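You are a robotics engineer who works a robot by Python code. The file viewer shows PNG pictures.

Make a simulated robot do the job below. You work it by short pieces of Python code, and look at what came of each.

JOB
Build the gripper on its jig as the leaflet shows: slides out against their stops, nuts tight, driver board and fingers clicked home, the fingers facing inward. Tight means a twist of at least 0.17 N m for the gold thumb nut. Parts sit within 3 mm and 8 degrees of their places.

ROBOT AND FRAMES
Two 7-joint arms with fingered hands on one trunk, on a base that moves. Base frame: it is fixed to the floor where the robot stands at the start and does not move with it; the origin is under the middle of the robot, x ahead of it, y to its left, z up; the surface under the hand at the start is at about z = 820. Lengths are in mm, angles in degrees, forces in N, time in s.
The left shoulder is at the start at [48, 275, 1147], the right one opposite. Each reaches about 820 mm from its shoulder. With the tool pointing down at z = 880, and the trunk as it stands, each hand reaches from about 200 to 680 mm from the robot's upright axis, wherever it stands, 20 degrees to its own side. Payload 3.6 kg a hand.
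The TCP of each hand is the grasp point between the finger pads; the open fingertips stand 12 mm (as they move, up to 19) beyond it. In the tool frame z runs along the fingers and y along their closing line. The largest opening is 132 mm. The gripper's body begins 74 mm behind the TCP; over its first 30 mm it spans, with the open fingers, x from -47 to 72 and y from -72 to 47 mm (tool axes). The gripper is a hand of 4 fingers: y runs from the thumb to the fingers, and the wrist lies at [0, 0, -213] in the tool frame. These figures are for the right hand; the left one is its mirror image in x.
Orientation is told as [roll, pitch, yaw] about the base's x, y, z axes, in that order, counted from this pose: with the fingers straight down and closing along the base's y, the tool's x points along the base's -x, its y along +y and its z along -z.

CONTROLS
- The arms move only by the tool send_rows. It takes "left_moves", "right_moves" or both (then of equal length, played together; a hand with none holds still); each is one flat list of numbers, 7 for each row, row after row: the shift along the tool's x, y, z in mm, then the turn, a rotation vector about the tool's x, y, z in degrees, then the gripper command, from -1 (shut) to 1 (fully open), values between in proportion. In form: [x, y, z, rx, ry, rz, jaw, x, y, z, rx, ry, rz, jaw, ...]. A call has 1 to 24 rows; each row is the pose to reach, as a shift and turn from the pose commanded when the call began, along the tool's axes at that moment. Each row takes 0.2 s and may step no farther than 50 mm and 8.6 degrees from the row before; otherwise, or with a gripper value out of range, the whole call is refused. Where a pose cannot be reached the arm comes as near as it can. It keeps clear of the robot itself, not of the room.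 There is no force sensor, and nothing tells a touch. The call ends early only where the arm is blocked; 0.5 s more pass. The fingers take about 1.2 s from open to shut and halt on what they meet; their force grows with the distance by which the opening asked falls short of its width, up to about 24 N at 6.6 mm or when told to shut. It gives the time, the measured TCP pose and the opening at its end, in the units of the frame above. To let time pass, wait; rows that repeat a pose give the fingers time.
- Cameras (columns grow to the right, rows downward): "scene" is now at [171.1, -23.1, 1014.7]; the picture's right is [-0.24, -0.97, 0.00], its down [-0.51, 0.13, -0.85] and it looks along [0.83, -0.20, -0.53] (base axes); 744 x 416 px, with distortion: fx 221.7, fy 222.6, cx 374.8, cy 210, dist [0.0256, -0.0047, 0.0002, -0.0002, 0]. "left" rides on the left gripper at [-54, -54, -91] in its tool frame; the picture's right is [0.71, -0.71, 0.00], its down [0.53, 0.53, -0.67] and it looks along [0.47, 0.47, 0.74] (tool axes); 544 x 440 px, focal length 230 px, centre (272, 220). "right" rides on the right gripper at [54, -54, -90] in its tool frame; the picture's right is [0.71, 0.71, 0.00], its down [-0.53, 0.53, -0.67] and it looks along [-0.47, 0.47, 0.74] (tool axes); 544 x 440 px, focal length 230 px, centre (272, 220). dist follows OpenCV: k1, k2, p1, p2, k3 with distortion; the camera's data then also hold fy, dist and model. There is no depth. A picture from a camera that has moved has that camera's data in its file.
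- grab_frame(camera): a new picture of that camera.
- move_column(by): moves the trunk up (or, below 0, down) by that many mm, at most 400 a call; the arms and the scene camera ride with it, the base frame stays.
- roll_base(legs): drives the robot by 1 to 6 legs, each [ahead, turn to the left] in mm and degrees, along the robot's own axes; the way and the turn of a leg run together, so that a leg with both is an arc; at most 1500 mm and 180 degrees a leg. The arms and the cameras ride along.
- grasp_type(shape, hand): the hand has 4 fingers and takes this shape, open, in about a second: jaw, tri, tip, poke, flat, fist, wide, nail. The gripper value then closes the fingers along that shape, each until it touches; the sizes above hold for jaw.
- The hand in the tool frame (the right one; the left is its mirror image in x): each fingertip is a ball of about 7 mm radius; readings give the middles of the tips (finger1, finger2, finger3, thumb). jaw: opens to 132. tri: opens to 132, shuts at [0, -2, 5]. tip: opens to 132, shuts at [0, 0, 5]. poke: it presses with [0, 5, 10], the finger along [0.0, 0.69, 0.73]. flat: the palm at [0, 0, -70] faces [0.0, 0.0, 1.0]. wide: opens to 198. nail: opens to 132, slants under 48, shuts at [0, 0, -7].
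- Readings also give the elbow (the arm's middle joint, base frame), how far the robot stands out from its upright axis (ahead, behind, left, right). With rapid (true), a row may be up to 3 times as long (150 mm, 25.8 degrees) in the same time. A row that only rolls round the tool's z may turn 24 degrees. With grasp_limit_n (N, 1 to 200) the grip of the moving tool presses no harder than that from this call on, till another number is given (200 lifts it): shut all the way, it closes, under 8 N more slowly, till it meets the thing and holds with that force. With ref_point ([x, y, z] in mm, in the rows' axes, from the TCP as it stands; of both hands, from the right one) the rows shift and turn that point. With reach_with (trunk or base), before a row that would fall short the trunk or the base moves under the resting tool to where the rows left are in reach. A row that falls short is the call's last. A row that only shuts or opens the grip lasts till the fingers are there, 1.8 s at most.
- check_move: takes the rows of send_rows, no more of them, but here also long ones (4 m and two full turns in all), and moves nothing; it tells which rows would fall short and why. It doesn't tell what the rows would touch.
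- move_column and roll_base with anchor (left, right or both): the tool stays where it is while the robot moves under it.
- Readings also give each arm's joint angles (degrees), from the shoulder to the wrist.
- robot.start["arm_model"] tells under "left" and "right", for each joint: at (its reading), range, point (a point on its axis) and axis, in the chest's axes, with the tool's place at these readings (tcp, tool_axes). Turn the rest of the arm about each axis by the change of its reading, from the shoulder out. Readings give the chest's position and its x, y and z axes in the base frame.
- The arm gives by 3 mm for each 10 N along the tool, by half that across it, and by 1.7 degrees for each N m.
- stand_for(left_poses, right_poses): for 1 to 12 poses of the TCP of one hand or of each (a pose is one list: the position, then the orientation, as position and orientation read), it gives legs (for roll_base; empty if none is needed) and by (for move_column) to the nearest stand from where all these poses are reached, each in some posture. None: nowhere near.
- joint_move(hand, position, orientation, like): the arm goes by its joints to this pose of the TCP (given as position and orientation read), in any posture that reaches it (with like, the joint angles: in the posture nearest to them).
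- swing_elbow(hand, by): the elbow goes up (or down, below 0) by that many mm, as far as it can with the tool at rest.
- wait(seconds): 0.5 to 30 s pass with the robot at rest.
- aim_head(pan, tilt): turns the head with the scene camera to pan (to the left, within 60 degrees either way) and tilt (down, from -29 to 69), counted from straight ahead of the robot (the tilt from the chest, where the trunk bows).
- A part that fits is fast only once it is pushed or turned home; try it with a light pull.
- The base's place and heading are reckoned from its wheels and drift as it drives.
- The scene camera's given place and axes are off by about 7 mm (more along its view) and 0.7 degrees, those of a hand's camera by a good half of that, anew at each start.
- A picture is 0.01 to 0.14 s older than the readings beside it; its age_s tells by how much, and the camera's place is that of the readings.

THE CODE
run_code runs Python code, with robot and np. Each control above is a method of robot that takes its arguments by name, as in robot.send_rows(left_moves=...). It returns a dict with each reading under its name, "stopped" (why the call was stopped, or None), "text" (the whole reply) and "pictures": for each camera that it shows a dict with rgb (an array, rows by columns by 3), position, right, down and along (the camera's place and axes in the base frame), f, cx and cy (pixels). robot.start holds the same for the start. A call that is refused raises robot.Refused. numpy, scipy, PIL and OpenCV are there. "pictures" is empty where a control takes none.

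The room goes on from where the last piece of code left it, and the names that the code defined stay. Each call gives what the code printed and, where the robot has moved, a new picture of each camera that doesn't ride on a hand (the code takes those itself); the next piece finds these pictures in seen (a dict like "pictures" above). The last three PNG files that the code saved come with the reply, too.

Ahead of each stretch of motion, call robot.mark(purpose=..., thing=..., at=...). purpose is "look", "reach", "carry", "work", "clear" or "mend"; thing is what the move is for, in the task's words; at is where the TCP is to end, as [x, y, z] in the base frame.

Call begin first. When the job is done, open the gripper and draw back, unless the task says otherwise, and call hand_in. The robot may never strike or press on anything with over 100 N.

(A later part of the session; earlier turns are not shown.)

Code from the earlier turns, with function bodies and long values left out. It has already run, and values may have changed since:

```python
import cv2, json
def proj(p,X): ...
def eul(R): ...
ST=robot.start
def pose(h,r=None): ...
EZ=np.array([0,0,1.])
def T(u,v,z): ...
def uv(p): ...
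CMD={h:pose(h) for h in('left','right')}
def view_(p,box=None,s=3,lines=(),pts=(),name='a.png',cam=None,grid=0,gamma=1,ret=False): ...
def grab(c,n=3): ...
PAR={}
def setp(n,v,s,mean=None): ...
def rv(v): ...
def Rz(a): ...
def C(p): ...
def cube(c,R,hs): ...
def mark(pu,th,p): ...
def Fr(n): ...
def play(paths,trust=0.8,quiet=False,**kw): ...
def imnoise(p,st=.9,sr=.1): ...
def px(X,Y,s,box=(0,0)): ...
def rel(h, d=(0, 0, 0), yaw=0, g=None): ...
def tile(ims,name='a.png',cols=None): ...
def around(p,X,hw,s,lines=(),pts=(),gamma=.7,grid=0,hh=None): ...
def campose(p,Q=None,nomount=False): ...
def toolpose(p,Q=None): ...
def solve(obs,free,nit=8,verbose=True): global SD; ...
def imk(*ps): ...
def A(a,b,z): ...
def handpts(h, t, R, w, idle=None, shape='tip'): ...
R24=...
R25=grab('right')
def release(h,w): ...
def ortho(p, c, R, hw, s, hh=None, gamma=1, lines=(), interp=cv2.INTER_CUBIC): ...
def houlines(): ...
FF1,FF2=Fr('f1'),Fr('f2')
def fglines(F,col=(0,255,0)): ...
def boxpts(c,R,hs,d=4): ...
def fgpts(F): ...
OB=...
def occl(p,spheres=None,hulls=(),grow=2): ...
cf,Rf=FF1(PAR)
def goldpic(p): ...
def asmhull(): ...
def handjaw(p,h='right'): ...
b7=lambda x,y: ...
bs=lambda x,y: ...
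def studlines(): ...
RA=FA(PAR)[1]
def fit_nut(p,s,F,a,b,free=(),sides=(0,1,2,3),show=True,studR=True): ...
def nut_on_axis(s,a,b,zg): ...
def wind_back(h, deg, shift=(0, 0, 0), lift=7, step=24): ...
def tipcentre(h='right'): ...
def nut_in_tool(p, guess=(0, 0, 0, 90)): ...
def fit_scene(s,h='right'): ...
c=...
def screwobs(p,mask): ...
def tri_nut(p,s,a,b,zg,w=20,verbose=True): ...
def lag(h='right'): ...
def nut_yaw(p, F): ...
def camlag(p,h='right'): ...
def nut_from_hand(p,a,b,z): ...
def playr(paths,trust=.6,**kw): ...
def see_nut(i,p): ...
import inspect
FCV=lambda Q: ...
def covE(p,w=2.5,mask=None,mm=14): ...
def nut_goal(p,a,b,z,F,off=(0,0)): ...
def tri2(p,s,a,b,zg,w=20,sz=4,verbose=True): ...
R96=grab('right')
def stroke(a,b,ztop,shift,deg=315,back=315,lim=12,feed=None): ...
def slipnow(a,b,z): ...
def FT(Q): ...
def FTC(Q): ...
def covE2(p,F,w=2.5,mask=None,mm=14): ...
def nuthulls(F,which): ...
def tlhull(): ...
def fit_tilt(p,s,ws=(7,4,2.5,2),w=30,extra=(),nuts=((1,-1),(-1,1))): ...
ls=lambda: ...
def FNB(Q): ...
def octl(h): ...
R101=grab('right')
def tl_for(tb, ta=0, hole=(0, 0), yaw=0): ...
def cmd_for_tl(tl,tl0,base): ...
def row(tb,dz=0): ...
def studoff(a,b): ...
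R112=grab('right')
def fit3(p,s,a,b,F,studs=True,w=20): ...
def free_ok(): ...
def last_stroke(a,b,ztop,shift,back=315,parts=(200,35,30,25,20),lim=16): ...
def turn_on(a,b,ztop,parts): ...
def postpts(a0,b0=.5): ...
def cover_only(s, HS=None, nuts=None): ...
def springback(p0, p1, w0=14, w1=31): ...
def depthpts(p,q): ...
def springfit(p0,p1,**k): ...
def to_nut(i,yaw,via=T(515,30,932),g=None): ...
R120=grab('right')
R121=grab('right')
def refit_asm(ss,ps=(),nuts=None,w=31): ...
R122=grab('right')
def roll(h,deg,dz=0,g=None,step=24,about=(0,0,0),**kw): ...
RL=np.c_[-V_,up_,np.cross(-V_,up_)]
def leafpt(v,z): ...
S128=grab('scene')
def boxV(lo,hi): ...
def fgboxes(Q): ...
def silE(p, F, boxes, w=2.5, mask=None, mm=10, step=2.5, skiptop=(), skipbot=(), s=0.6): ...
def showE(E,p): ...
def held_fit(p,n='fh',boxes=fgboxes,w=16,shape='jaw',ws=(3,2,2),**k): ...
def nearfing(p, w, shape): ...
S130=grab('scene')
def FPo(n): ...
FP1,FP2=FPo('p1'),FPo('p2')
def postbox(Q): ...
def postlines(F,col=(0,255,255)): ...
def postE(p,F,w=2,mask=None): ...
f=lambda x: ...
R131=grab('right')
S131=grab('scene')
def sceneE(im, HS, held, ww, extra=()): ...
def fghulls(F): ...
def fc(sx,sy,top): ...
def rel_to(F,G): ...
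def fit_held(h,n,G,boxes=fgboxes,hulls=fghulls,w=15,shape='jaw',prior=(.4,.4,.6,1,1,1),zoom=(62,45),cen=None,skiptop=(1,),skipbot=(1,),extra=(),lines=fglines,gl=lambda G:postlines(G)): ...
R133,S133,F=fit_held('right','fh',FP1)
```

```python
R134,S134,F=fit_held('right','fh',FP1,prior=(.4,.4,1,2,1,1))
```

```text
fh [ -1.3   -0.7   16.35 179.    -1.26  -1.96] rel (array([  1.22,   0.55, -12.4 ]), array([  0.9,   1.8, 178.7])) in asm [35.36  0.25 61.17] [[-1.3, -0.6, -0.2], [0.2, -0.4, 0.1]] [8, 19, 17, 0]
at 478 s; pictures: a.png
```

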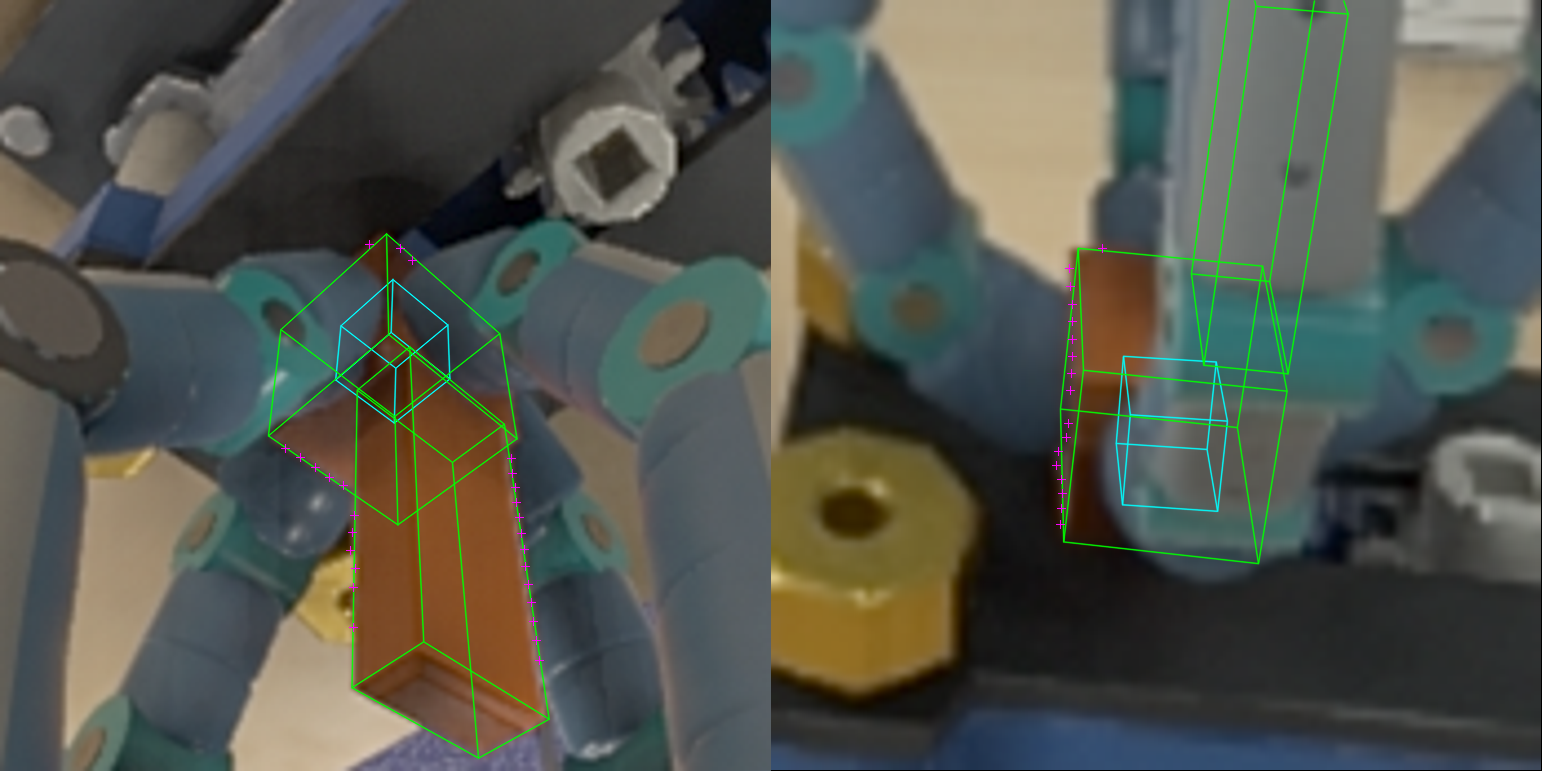

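```python
play({'right':[rel('right',(0,0,-2))]},trust=0);print(ST['right_fingertips'])
```

```text
right t 478.9 uvz [551.7 219.3 916.8] eul [ 0.2  0.2 70.2] err(uvz) cam [-0.5  1.2  5.7] read [0.6 0.8 6.9] [-0.   0.1 -0.2] w 18.4 q [ 84  20 -70 103 -96  94  93]
[[10.3, -0.8, 2.8], [-0.2, 13.1, 2.9], [-12.1, 0.0, 3.7], [0.6, -9.7, 0.9]]
at 479 s; pictures: scene
```

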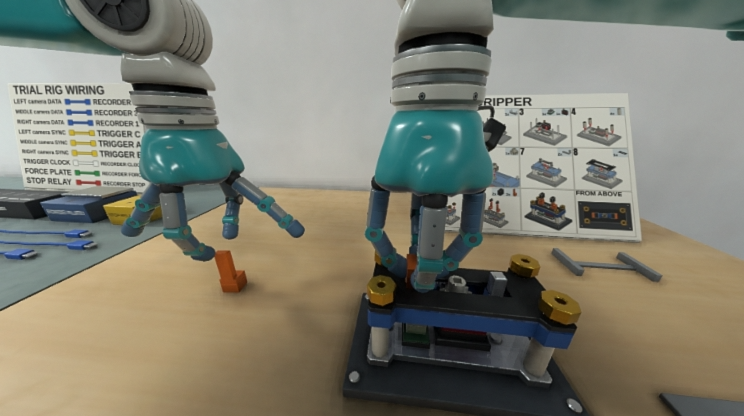

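```python
R135,S135,F=fit_held('right','fh',FP1,prior=(.4,.4,1,2,1,1))
springfit(R133,R134,w0=12,w1=12);springfit(R134,R135,w0=12,w1=12)
tile([around(s,A(38,0,72),32,8) for s in(S133,S134,S135)],'b.png')
```

```text
fh [ -1.31  -0.81  16.36 178.96  -1.29  -1.91] rel (array([  1.11,   0.47, -12.35]), array([  1. ,   1.7, 178.7])) in asm [35.25  0.17 61.22] [[-1.4, -0.7, -0.1], [0.1, -0.6, 0.0]] [8, 19, 15, 0]
153 shift uvz [ 0.31  0.34 -1.47] rot [-0.13 -0.01 -0.09] sd [0.16 0.21 0.21 0.02 0.01 0.01] res 0.17
158 shift uvz [-0.1   0.07 -0.  ] rot [-0.04 -0.06 -0.02] sd [0.05 0.06 0.05 0.01 0.   0.  ] res 0.07
at 479 s; pictures: a.png, b.png
```

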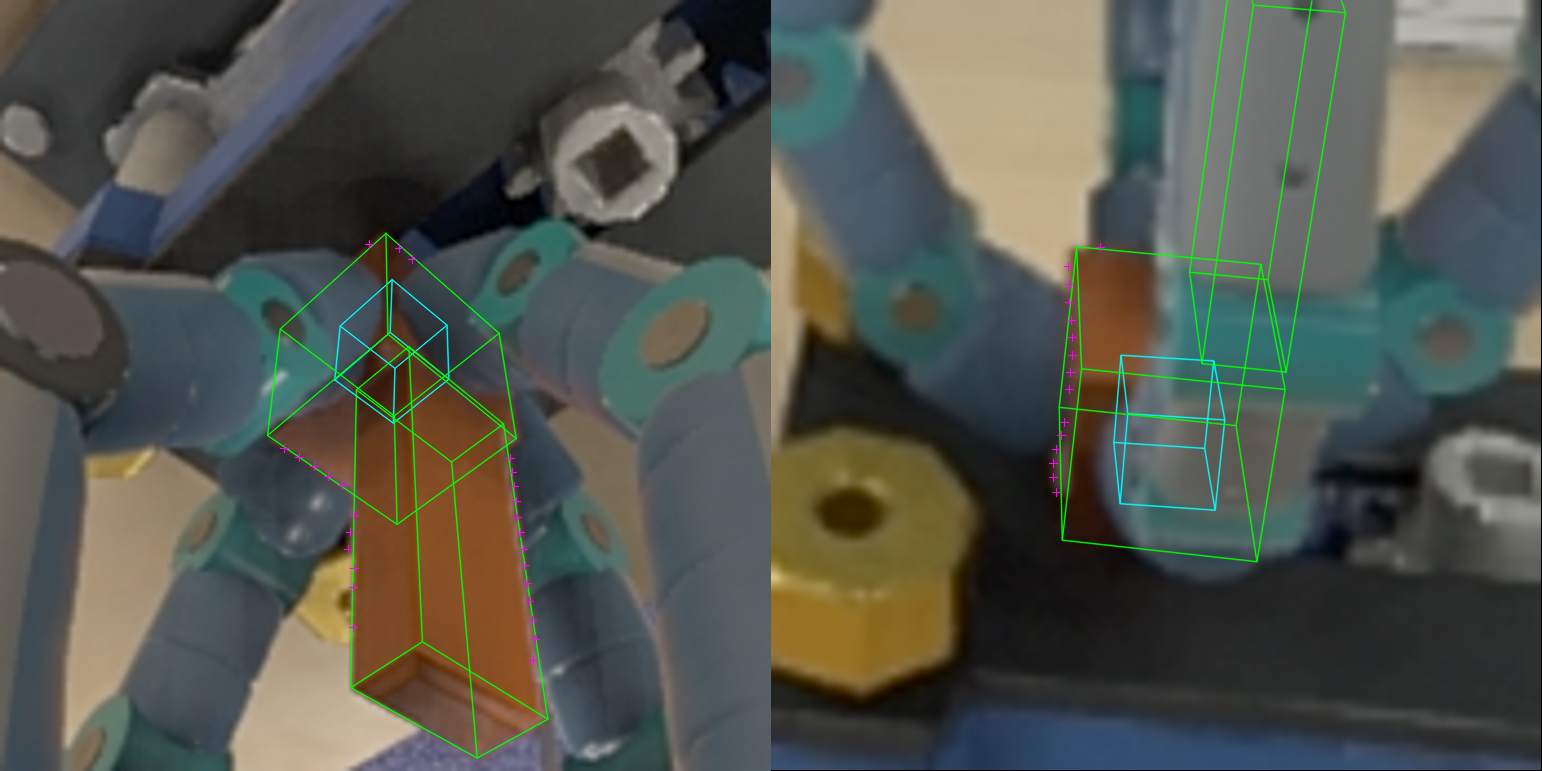

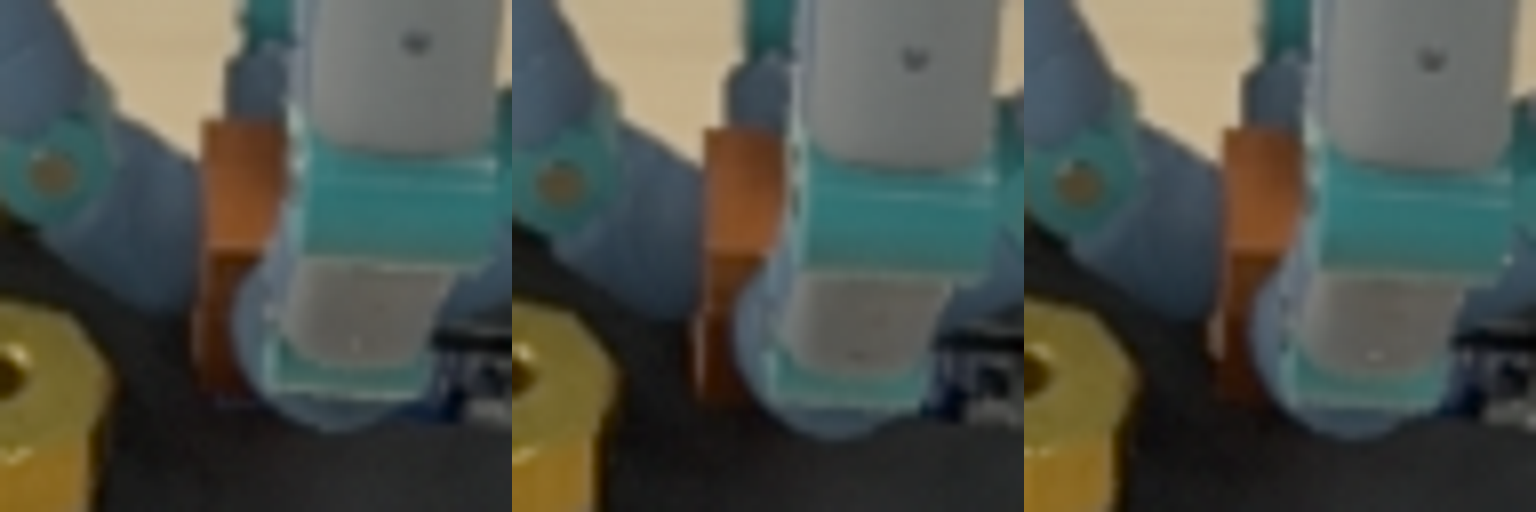

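```python
play({'right':[rel('right',(0,0,z)) for z in(4,7,9.4)]},trust=0);print(ST['right_fingertips'])
```

```text
right t 479.8 uvz [551.3 219.  918.1] eul [ 0.5  0.2 70.2] err(uvz) cam [-0.9  0.8 -2.5] read [ 1.  -0.5 -1.5] [-0.   0.4 -0.3] w 18.3 q [ 84  20 -70 103 -95  94  94]
[[10.0, 0.4, 4.0], [-0.4, 12.3, 3.1], [-12.1, 0.0, 3.7], [0.6, -9.7, 0.9]]
at 480 s; pictures: scene
```

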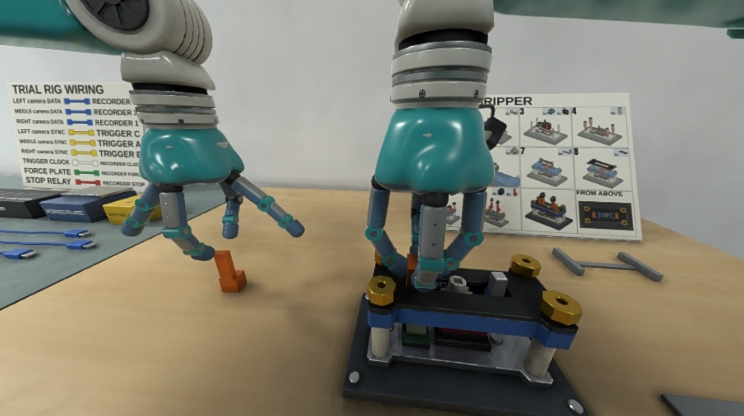

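```python
R136,S136,F=fit_held('right','fh',FP1,prior=(.4,.4,1,2,1,1))
springfit(R135,R136,w0=12,w1=12)
def trackpt(s0,s1,X,hw=8):
    q=proj(C(s0),X)[0].astype(np.float32).reshape(1,1,2);g=lambda s:cv2.cvtColor(s['rgb'],cv2.COLOR_RGB2GRAY)
    q1,st,_=cv2.calcOpticalFlowPyrLK(g(s0),g(s1),q,None,winSize=(2*hw+1,2*hw+1),maxLevel=1);return (q1-q)[0,0].round(2)
for nm,X in(('nutD',A(66,25,74)),('nutA',A(-66,25,74)),('nutC',A(-66,-25,74)),('ear L',A(68,34,-3)),('jig screw',A(82,45,-8)),('jig screw R',A(-82,45,-8)),('pinion',A(0,0,64)),('post2',A(-34,0,72))): print(nm,trackpt(S135,S136,X),trackpt(S131,S136,X))
tile([around(s,A(38,0,62),42,9) for s in(S135,S136)],'b.png')
```

```text
fh [ -1.38  -0.79  16.74 179.06  -1.26  -2.21] rel (array([  0.83,   0.4 , -11.93]), array([  0.8,   2. , 178.7])) in asm [34.97  0.1  61.64] [[-0.9, -0.9, -0.5], [0.1, -0.5, 0.2]] [8, 20, 17, 0]
138 shift uvz [-0.46  0.42  0.45] rot [-0.05  0.22  0.11] sd [0.09 0.15 0.13 0.02 0.   0.01] res 0.11
nutD [0.07 0.39] [0.17 0.17]
nutA [1.09 0.31] [ 0.18 -0.77]
nutC [0.93 0.08] [ 0.06 -0.66]
ear L [0.17 0.5 ] [0.2 0.1]
jig screw [0.07 0.38] [-0.18 -0.08]
jig screw R [1.18 0.68] [ 0.16 -0.01]
pinion [0.56 0.11] [ 0.2  -0.27]
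post2 [0.68 0.07] [ 0.08 -0.41]
at 480 s; pictures: a.png, b.png
```

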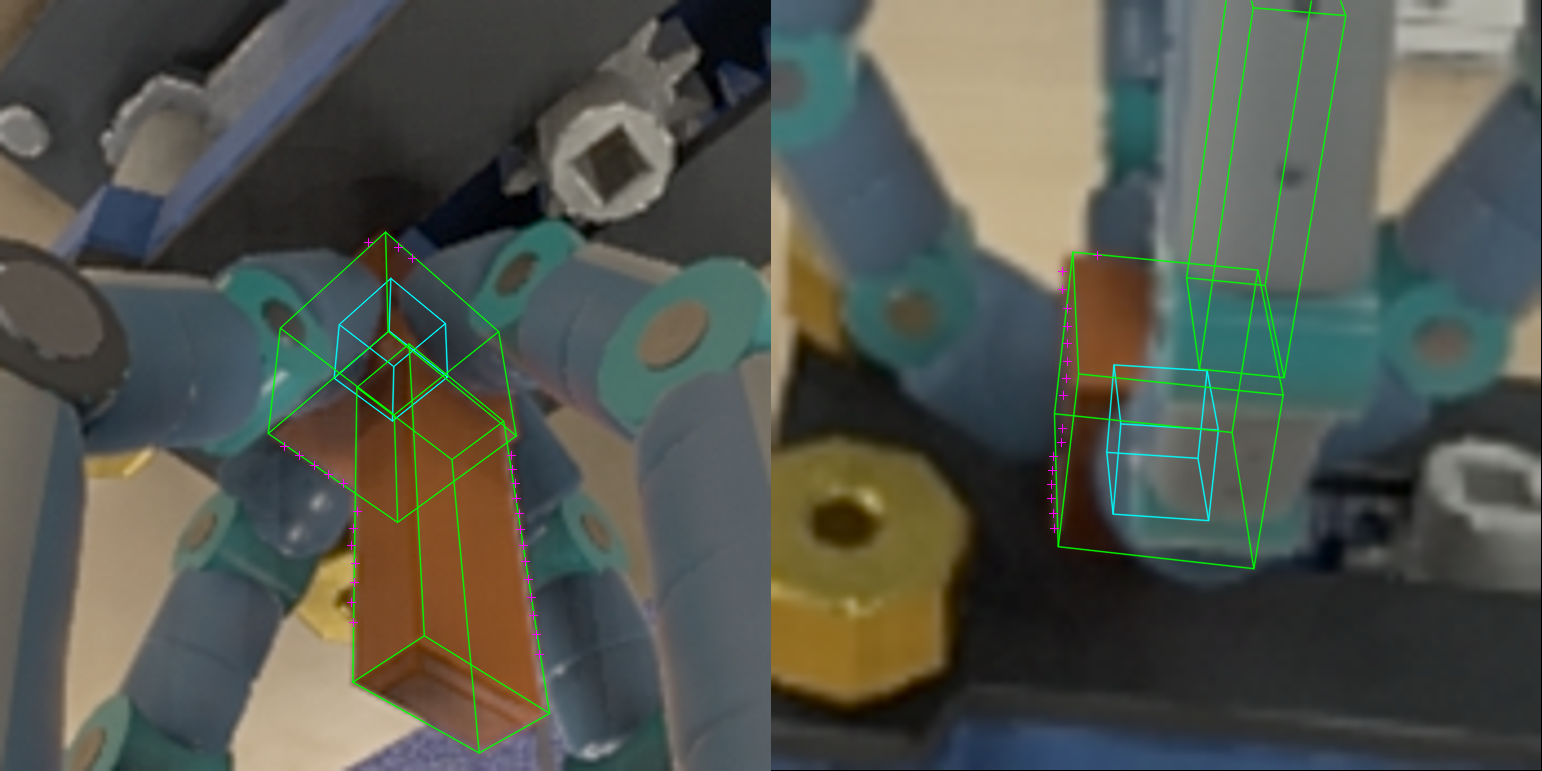

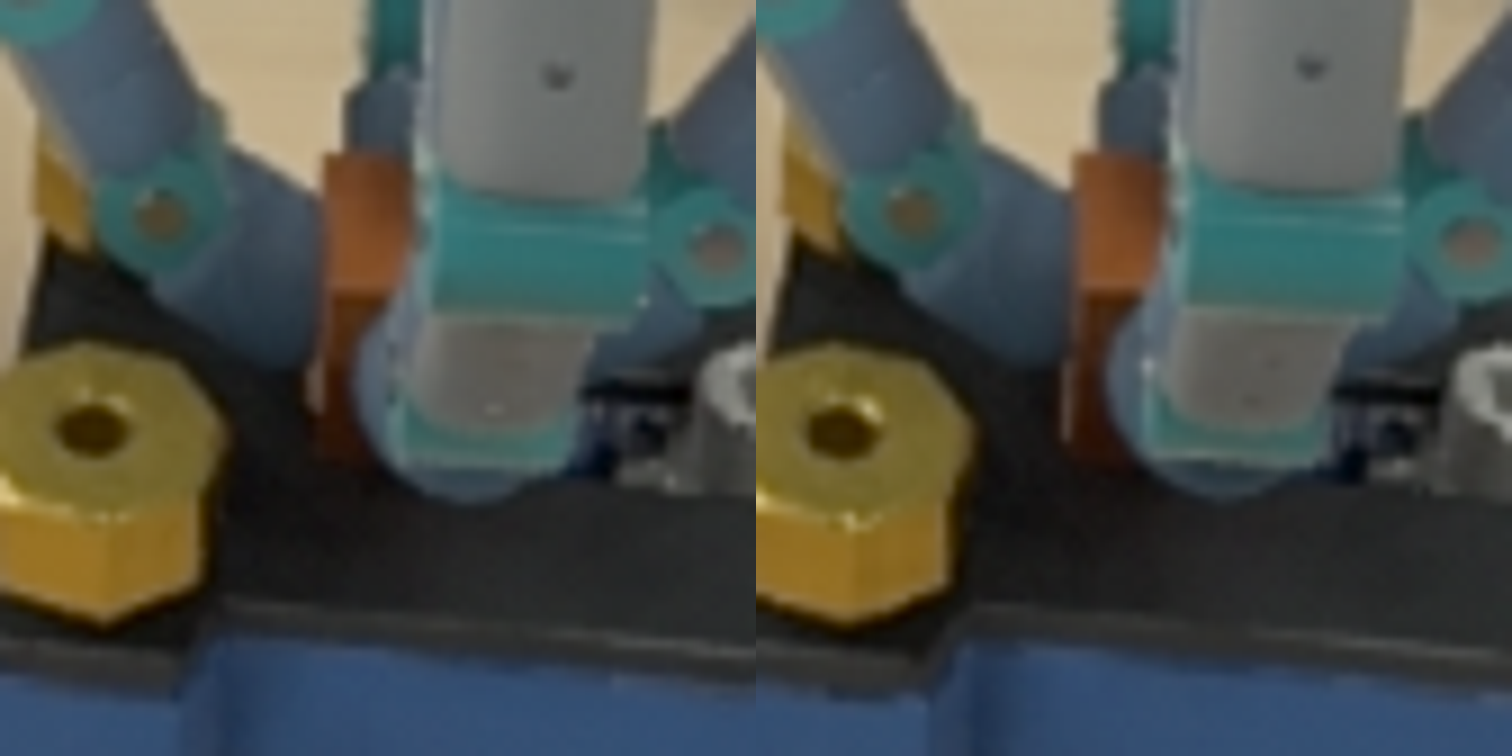

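```python
mark('work','left slide',A(37,0,77))
play({'right':[rel('right',RA@[a,0,z]) for a,z in((.3,-2.6),(1.8,-2.9),(3.3,-2.9))]},trust=0);print(ST['right_fingertips'])
```

```text
right t 480.7 uvz [551.4 219.3 918.6] eul [ 0.4  0.5 70. ] err(uvz) cam [-0.8 -2.1  0.9] read [-0.2 -1.7  0.1] [-0.3  0.4 -0.4] w 18.3 q [ 84  20 -70 103 -96  94  94]
[[10.0, 0.4, 4.0], [-0.4, 12.3, 3.1], [-12.1, 0.0, 3.7], [0.6, -9.7, 0.9]]
at 481 s; pictures: scene
```

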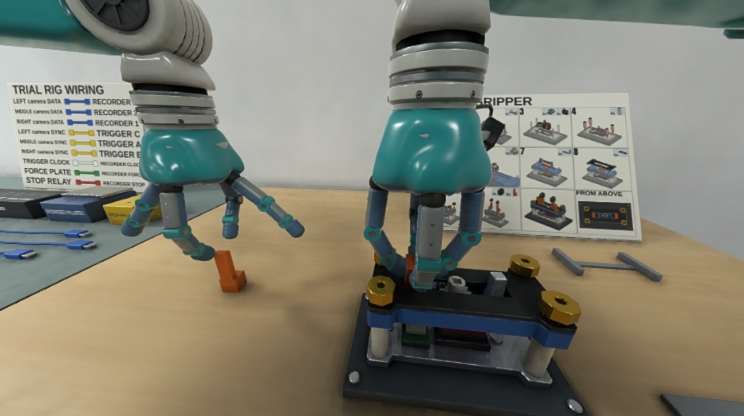

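```python
R137,S137,F=fit_held('right','fh',FP1,prior=(.4,.4,1,2,1,1))
springfit(R136,R137,w0=12,w1=12)
for nm,X in(('nutD',A(66,25,74)),('nutA',A(-66,25,74)),('nutC',A(-66,-25,74)),('ear L',A(68,34,-3)),('jig screw',A(82,45,-8)),('jig screw R',A(-82,45,-8)),('pinion',A(0,0,64)),('post2',A(-34,0,72)),('block',A(45,-5,82))): print(nm,trackpt(S136,S137,X))
tile([ortho(p,A(0,0,64.4),RA,22,17,gamma=.8) for p in(R131,R137)],'b.png')
```

```text
fh [ -1.32  -0.75  17.12 179.26  -1.24  -2.09] rel (array([  1.73,   0.26, -12.11]), array([  0.9,   1.6, 178.8])) in asm [35.87 -0.03 61.46] [[-0.6, -0.3, -0.8], [-0.1, -0.5, 0.3]] [8, 19, 15, 0]
143 shift uvz [-0.36  0.81  0.62] rot [-0.13 -0.07 -0.12] sd [0.11 0.12 0.11 0.01 0.01 0.01] res 0.12
nutD [-0.49  0.06]
nutA [-1.08 -0.13]
nutC [-0.95 -0.01]
ear L [-0.41  0.06]
jig screw [-0.06  0.02]
jig screw R [-0.59 -0.02]
pinion [-0.89  0.26]
post2 [-0.79  0.01]
block [-1.49 -0.06]
at 481 s; pictures: a.png, b.png
```

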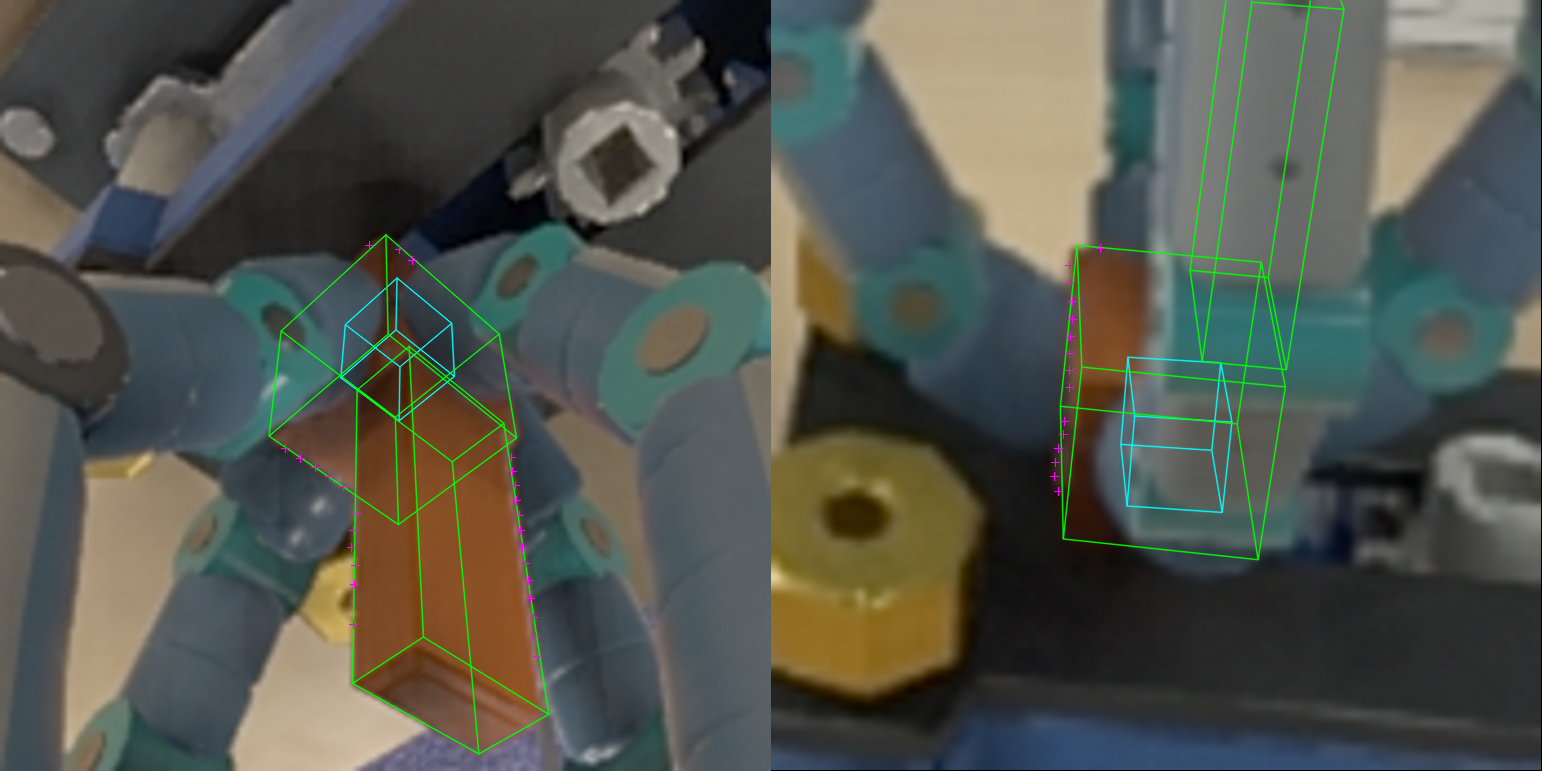

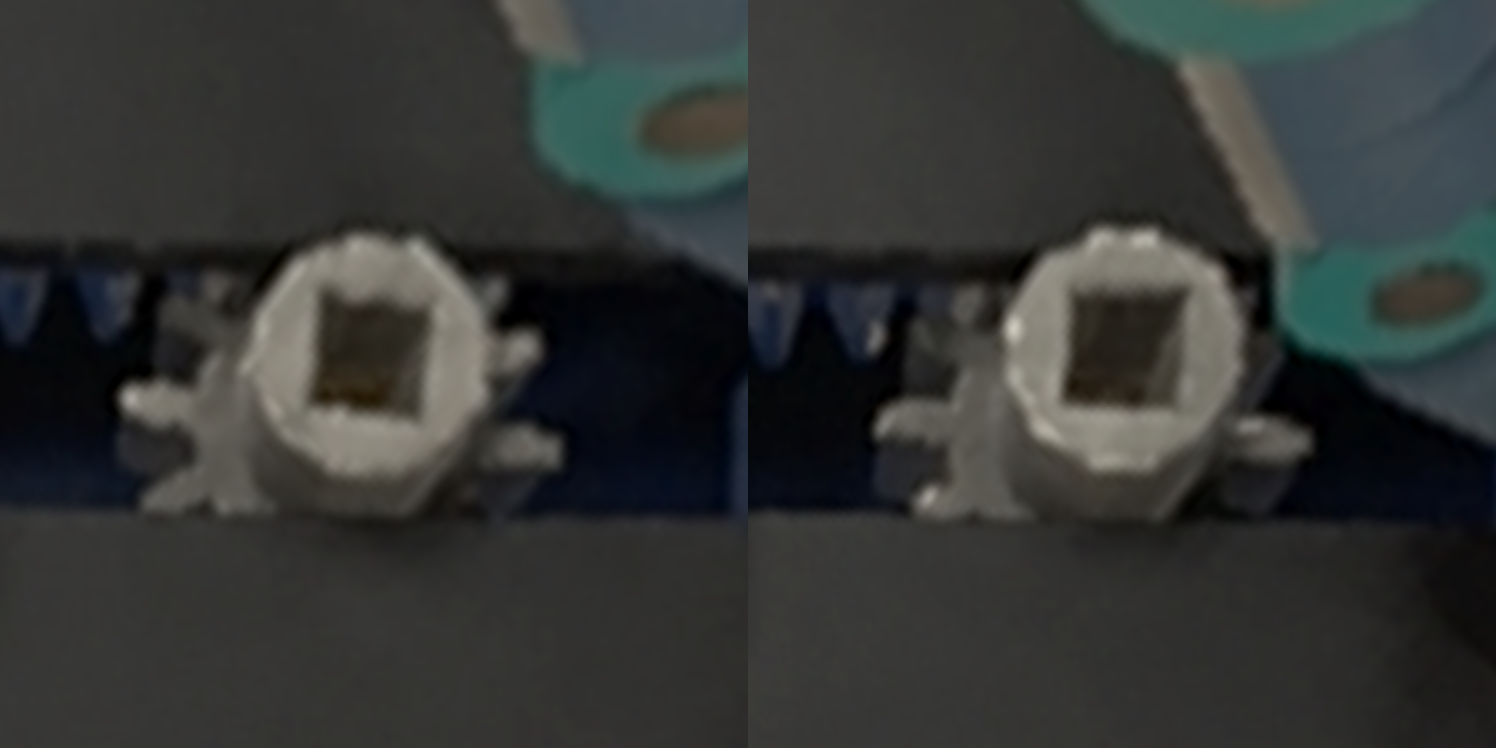

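```python
mark('clear','orange finger',A(37,0,140))
play({'right':[rel('right',RA@[-1.9,0,.3])]},trust=0)
release('right',29);print(ST['right_fingertips'],uv(pose('right')[0]-CMD['right'][0]))
```

```text
right t 481.1 uvz [551.4 219.3 918.7] eul [ 0.4  0.4 70.1] err(uvz) cam [-0.8 -0.3  0.7] read [-0.2  0.2 -0.2] [-0.2  0.4 -0.3] w 18.3 q [ 84  20 -70 103 -96  94  94]
opened to 28.8 t 482.6
[[21.4, -0.9, 4.7], [-0.4, 20.1, 4.8], [-21.0, 0.7, 4.5], [0.1, -19.9, 4.7]] [ 0.49 -0.46 -0.37]
at 483 s; pictures: scene
```

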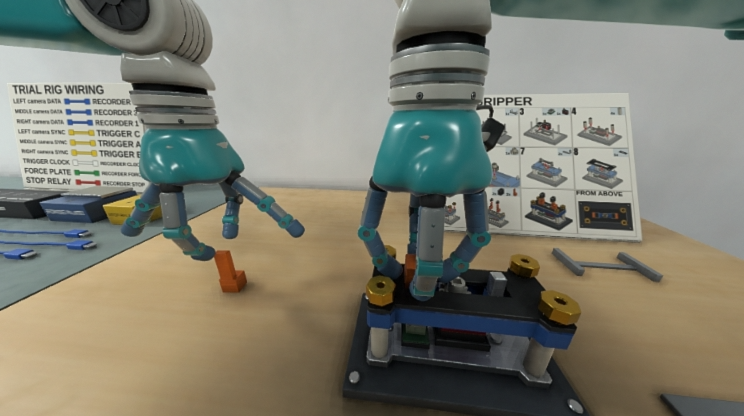

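```python
R138=grab('right');S138=grab('scene');imnoise(R138);imnoise(S138)
setp('fL',[35.7,0,61.2,179,0,0],[1,1,.7,3,1.5,1.5])
def FIn(n):
    def F(Q): c,R=FT(Q);v=Q[n];return c+R@v[:3],R@rv([v[4],v[5],0])@Rz(v[3])
    return F
FL=FIn('fL');HS=handpts('right',*toolpose(R138),29,shape='jaw');setp('tl',PAR['tl'],[.5,.5,.02,.4,.01,.01])
for ww in(3,2,2):
    E0=sceneE(R138,HS,fghulls(FL),ww)+sceneE(S138,HS,fghulls(FL),ww)
    E1=silE(R138,FL,fgboxes,ww,nearfing(R138,29,'jaw'),mm=8,skiptop=(1,),skipbot=(1,))+silE(S138,FL,fgboxes,ww,occl(S138,HS[(HS[:,:3]-FL(PAR)[0])@RA[:,1]>6],(),1),mm=8,skiptop=(1,),skipbot=(1,))
    solve(E0+E1,['tl','fL']+imk(R138,S138),verbose=False)
print(PAR['tl'],PAR['fL'],SD['fL']);t,R=toolpose(R138);print('in tool',R.T@(FL(PAR)[0]-t))
tile([around(R138,A(35,0,80),87,4.4,lines=fglines(FL),pts=showE(E1,R138)),around(S138,A(35,0,80),50,7.7,lines=fglines(FL),pts=showE(E1,S138))],'a.png')
```

```text
[ 0.9   0.64  0.   -0.37 -0.    0.  ] [ 35.57  -0.12  61.47 181.76   0.18  -0.78] [0.23 0.23 0.29 0.74 0.51 0.5 ]
in tool [-0.84 -0.96 16.51]
at 483 s; pictures: a.png
```

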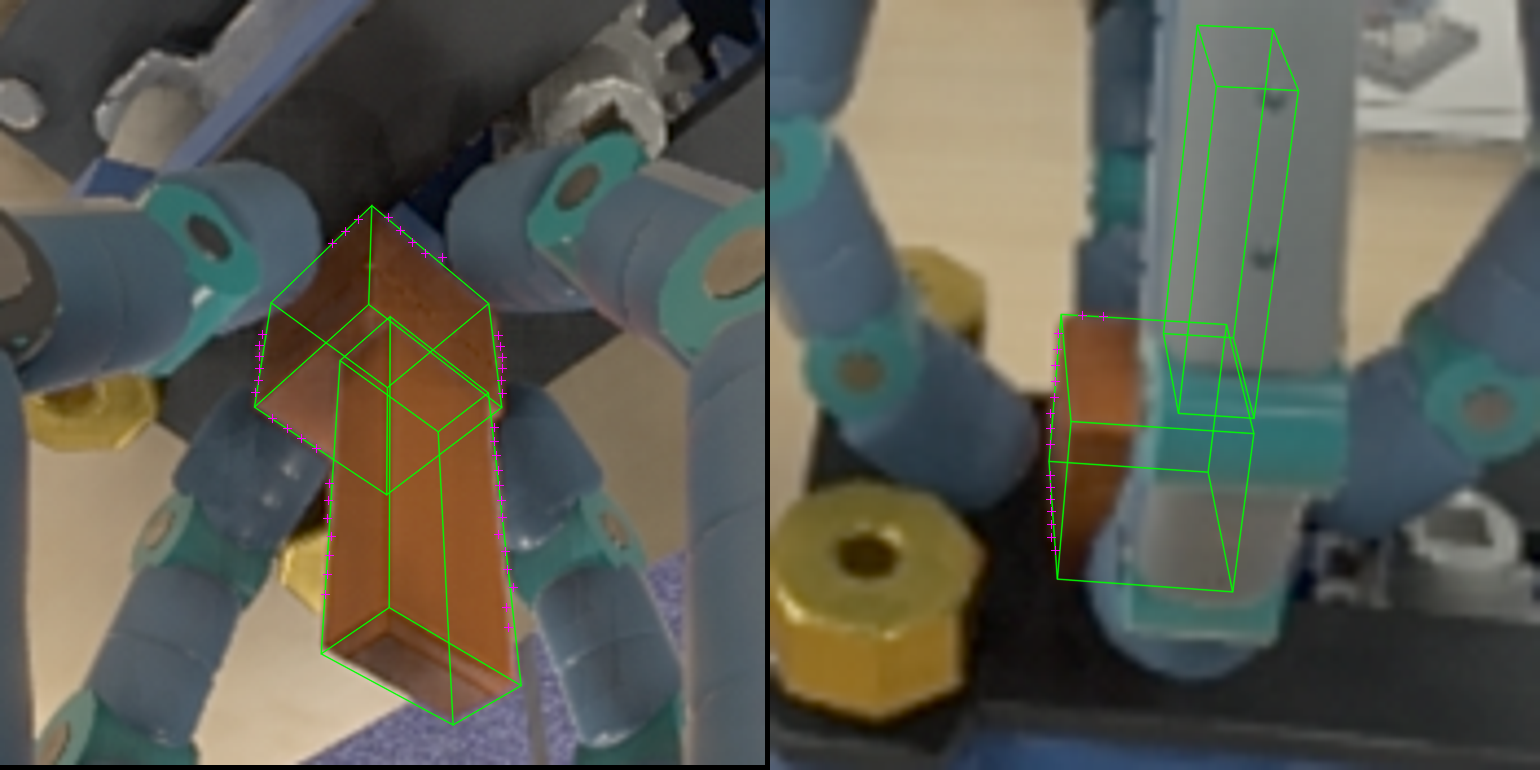

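```python
OB['fL']=fgpts(FL);del OB['post1']
L73=grab('left');imnoise(L73);setp('f1',PAR['f1'],[.5,.5,.1,2])
for w in(4,2.5,2):
    E=silE(L73,FF1,fgboxes,w,occl(L73,handpts('left',*toolpose(L73),27)[:-5],(),1),skiptop=(1,),skipbot=(1,));solve(E,['f1']+imk(L73),verbose=False)
t,R=toolpose(L73);c1,R1=FF1(PAR);print(PAR['f1'],PAR[imk(L73)[0]],'in tool',R.T@(c1-t),[len(e.U) for e in E],eul(R))
setp('pdg',[7,10.5,27],[1,1,1]);setp('d2',np.r_[T(443,-243,820.3),0],[5,5,.05,40]);setp('d1',np.r_[T(696,173,820.3),0],[5,5,.05,40]);FD1,FD2=Fr('d1'),Fr('d2')
def padbox(Q): x,y,h=Q['pdg'];return [([-x,-y,0],[x,y,h])]
def padlines(F,col=(0,255,0)): c,R=F(PAR);x,y,h=PAR['pdg'];return [(l,col) for l in cube(c+R@[0,0,h/2],R,[x,y,h/2])]
ims=[around(L73,c1+35*EZ,50,5,lines=fglines(FF1),pts=showE(E,L73))]
for p,X in((R121,T(443,-243,834)),(R25,T(696,173,834))):
    q=proj(C(p),X)[0].round();b=[q[0]-50,q[1]-50,q[0]+50,q[1]+50];print(b);ims.append(view_(p,b,5,gamma=.5,ret=True))
tile(ims,'a.png')
```

```text
[730.38 219.35 820.27 164.97] [-1.83 -0.18 -0.03 -0.07  0.05 -0.01] in tool [-1.81 -7.6  80.23] [35, 22] [-0.01 -0.07 74.83]
[np.float64(41.0), np.float64(165.0), np.float64(141.0), np.float64(265.0)]
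[np.float64(98.0), np.float64(72.0), np.float64(198.0), np.float64(172.0)]
at 483 s; pictures: a.png
```

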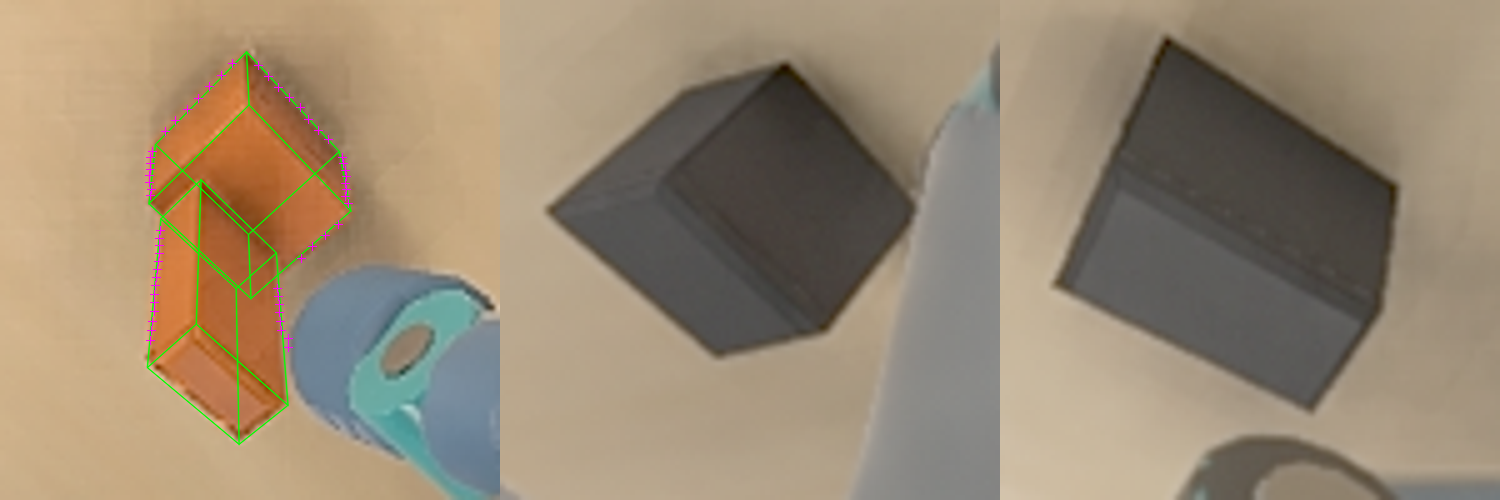

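```python
def onplane(p,q,z):
    t,R=campose(p);d=R@np.array([(q[0]-p['cx'])/p['f'],(q[1]-p['cy'])/p['f'],1]);return t+d*(z-t[2])/d[2]
bA=[41,165,141,265];bB=[98,72,198,172]
P0,P1,P2=[onplane(R121,px(x-500,y,5,bA),820.3) for x,y in((785,62),(915,208),(688,90))];print(np.linalg.norm(P1-P0),np.linalg.norm(P2-P0),np.degrees(np.arctan2(*(P1-P0)[1::-1])),np.degrees(np.arctan2(*(P2-P0)[1::-1])))
setp('d2',np.r_[(P1+P2)/2,np.degrees(np.arctan2(*(P1-P0)[1::-1]))-90],[2,2,.05,5])
Q0,Q1=[onplane(R25,px(x-1000,y,5,bB),820.3) for x,y in((1167,36),(1398,187))];Q2=onplane(R25,px(55,287,5,bB),846.5);print(np.linalg.norm(Q1-Q0),np.degrees(np.arctan2(*(Q1-Q0)[1::-1])),np.linalg.norm((Q2-Q0)[:2]))
setp('d1',np.r_[(Q1+Q2)[:2]/2,820.3,np.degrees(np.arctan2(*(Q1-Q0)[1::-1]))-90],[2,2,.05,5])
v1=[R25,R24,R112,R101,R96];v2=[R120,R121,R122]
for p in v1+v2: imnoise(p)
for w in(4,2.5,2):
    E=[]
    for p in v2: E+=silE(p,FD2,padbox,w,occl(p,handpts('right',*toolpose(p),29,shape='jaw')[:-5],(),3),mm=15)
    for p in v1[:2]: E+=silE(p,FD1,padbox,w,None,mm=15)
    for p in [R112,R96]: E+=silE(p,FD1,padbox,w,occl(p,handpts('right',*toolpose(p),20,shape='jaw')[:-5],tlhull(),3),mm=15)
    for s in(S128,S130): E+=silE(s,FD1,padbox,min(w,2.5),occl(s,None,tlhull()[:1],2),mm=15)
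    solve(E,['d1','d2','pdg']+imk(R25,R24),verbose=w==2)
print(uv(PAR['d1'][:3]),uv(PAR['d2'][:3]))
tile([around(p,F(PAR)[0]+14*EZ,45,4.4,lines=padlines(F),gamma=.5) for p,F in((R121,FD2),(R25,FD1),(R112,FD1))]+[around(S130,FD1(PAR)[0]+14*EZ,20,9.9,lines=padlines(FD1))],'a.png')
```

```text
22.211230453573126 13.861456364064448 -19.81491301661906 -108.89720945390246
22.266582081066645 160.1756155580158 11.445752664830861
d1 [714.12 -76.22 820.3   70.32] +- [0.16 0.08 0.05 0.28]
d2 [ 330.05 -376.27  820.3  -109.5 ] +- [0.06 0.15 0.05 0.76]
pdg [ 7.29 11.3  22.99] +- [0.05 0.04 0.12]
[697.12 172.62 820.3 ] [ 438.84 -240.69  820.3 ]
at 483 s; pictures: a.png
```

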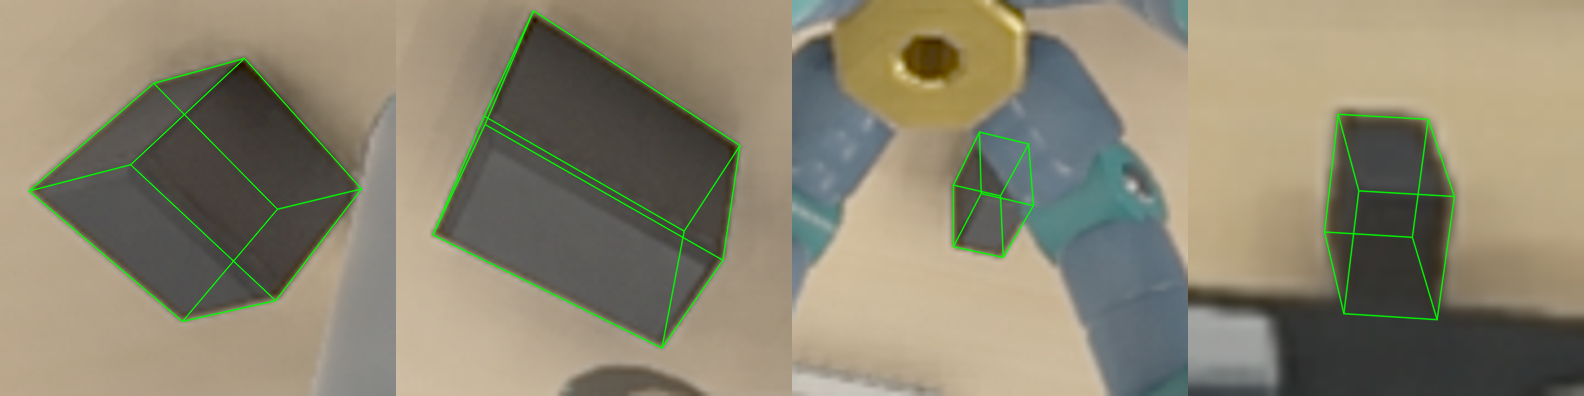

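```python
OB['pad1']=boxpts(FD1(PAR)[0]+12*EZ,FD1(PAR)[1],[7.3,11.3,12]);OB['pad2']=boxpts(FD2(PAR)[0]+12*EZ,FD2(PAR)[1],[7.3,11.3,12])
ims=[]
for k in['R66','R2','R72']:
    p=globals()[k];ims.append(ortho(p,leafpt(-168,858),RL,42,18,hh=13,gamma=.6))
ims.append(ortho(S128,leafpt(-168,858),RL,42,18,hh=13,gamma=.6))
tile(ims,'a.png',cols=1)
# near face of the housing and cover, seen square on
Rf=np.c_[-RA[:,0],EZ,RA[:,1]];c,R=FT(PAR)
tile([ortho(s,c+R@[0,34.5,55],Rf,85,9,hh=22,gamma=.7,lines=[np.array([[x,-20],[x,20]]) for x in(-76.5,-66.05,66.05,76.5)]) for s in(S138,)],'b.png')
print(PAR['blg']);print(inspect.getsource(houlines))
```

```text
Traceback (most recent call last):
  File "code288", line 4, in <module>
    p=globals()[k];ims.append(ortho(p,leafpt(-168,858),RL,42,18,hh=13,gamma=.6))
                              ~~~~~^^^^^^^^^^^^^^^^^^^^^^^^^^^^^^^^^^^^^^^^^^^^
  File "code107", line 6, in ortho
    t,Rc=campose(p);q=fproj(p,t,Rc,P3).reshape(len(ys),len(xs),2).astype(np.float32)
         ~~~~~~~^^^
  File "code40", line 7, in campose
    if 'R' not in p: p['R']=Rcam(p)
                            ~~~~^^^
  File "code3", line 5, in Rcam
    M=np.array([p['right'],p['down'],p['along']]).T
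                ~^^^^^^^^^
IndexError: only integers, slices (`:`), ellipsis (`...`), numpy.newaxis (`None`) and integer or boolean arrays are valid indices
at 483 s; pictures: none, as the robot has not moved
```

```python
ims=[]
for k in['R66','R67','R70','R72']:
    p=globals().get(k)
    if isinstance(p,dict): ims.append(ortho(p,leafpt(-168,858),RL,42,18,hh=11,gamma=.6))
ims.append(ortho(S128,leafpt(-168,858),RL,42,18,hh=11,gamma=.6))
tile(ims,'a.png',cols=1)
Rf=np.c_[-RA[:,0],EZ,RA[:,1]];c,R=FT(PAR)
tile([ortho(s,c+R@[0,34.5,55],Rf,85,9,hh=22,gamma=.7,lines=[np.array([[x,-20],[x,20]]) for x in(-76.5,-66.05,66.05,76.5)]) for s in(S138,)],'b.png')
print(PAR['blg'])
```

```text
[43.09 22.74  9.84 15.5   3.7   6.91]
at 483 s; pictures: a.png, b.png
```

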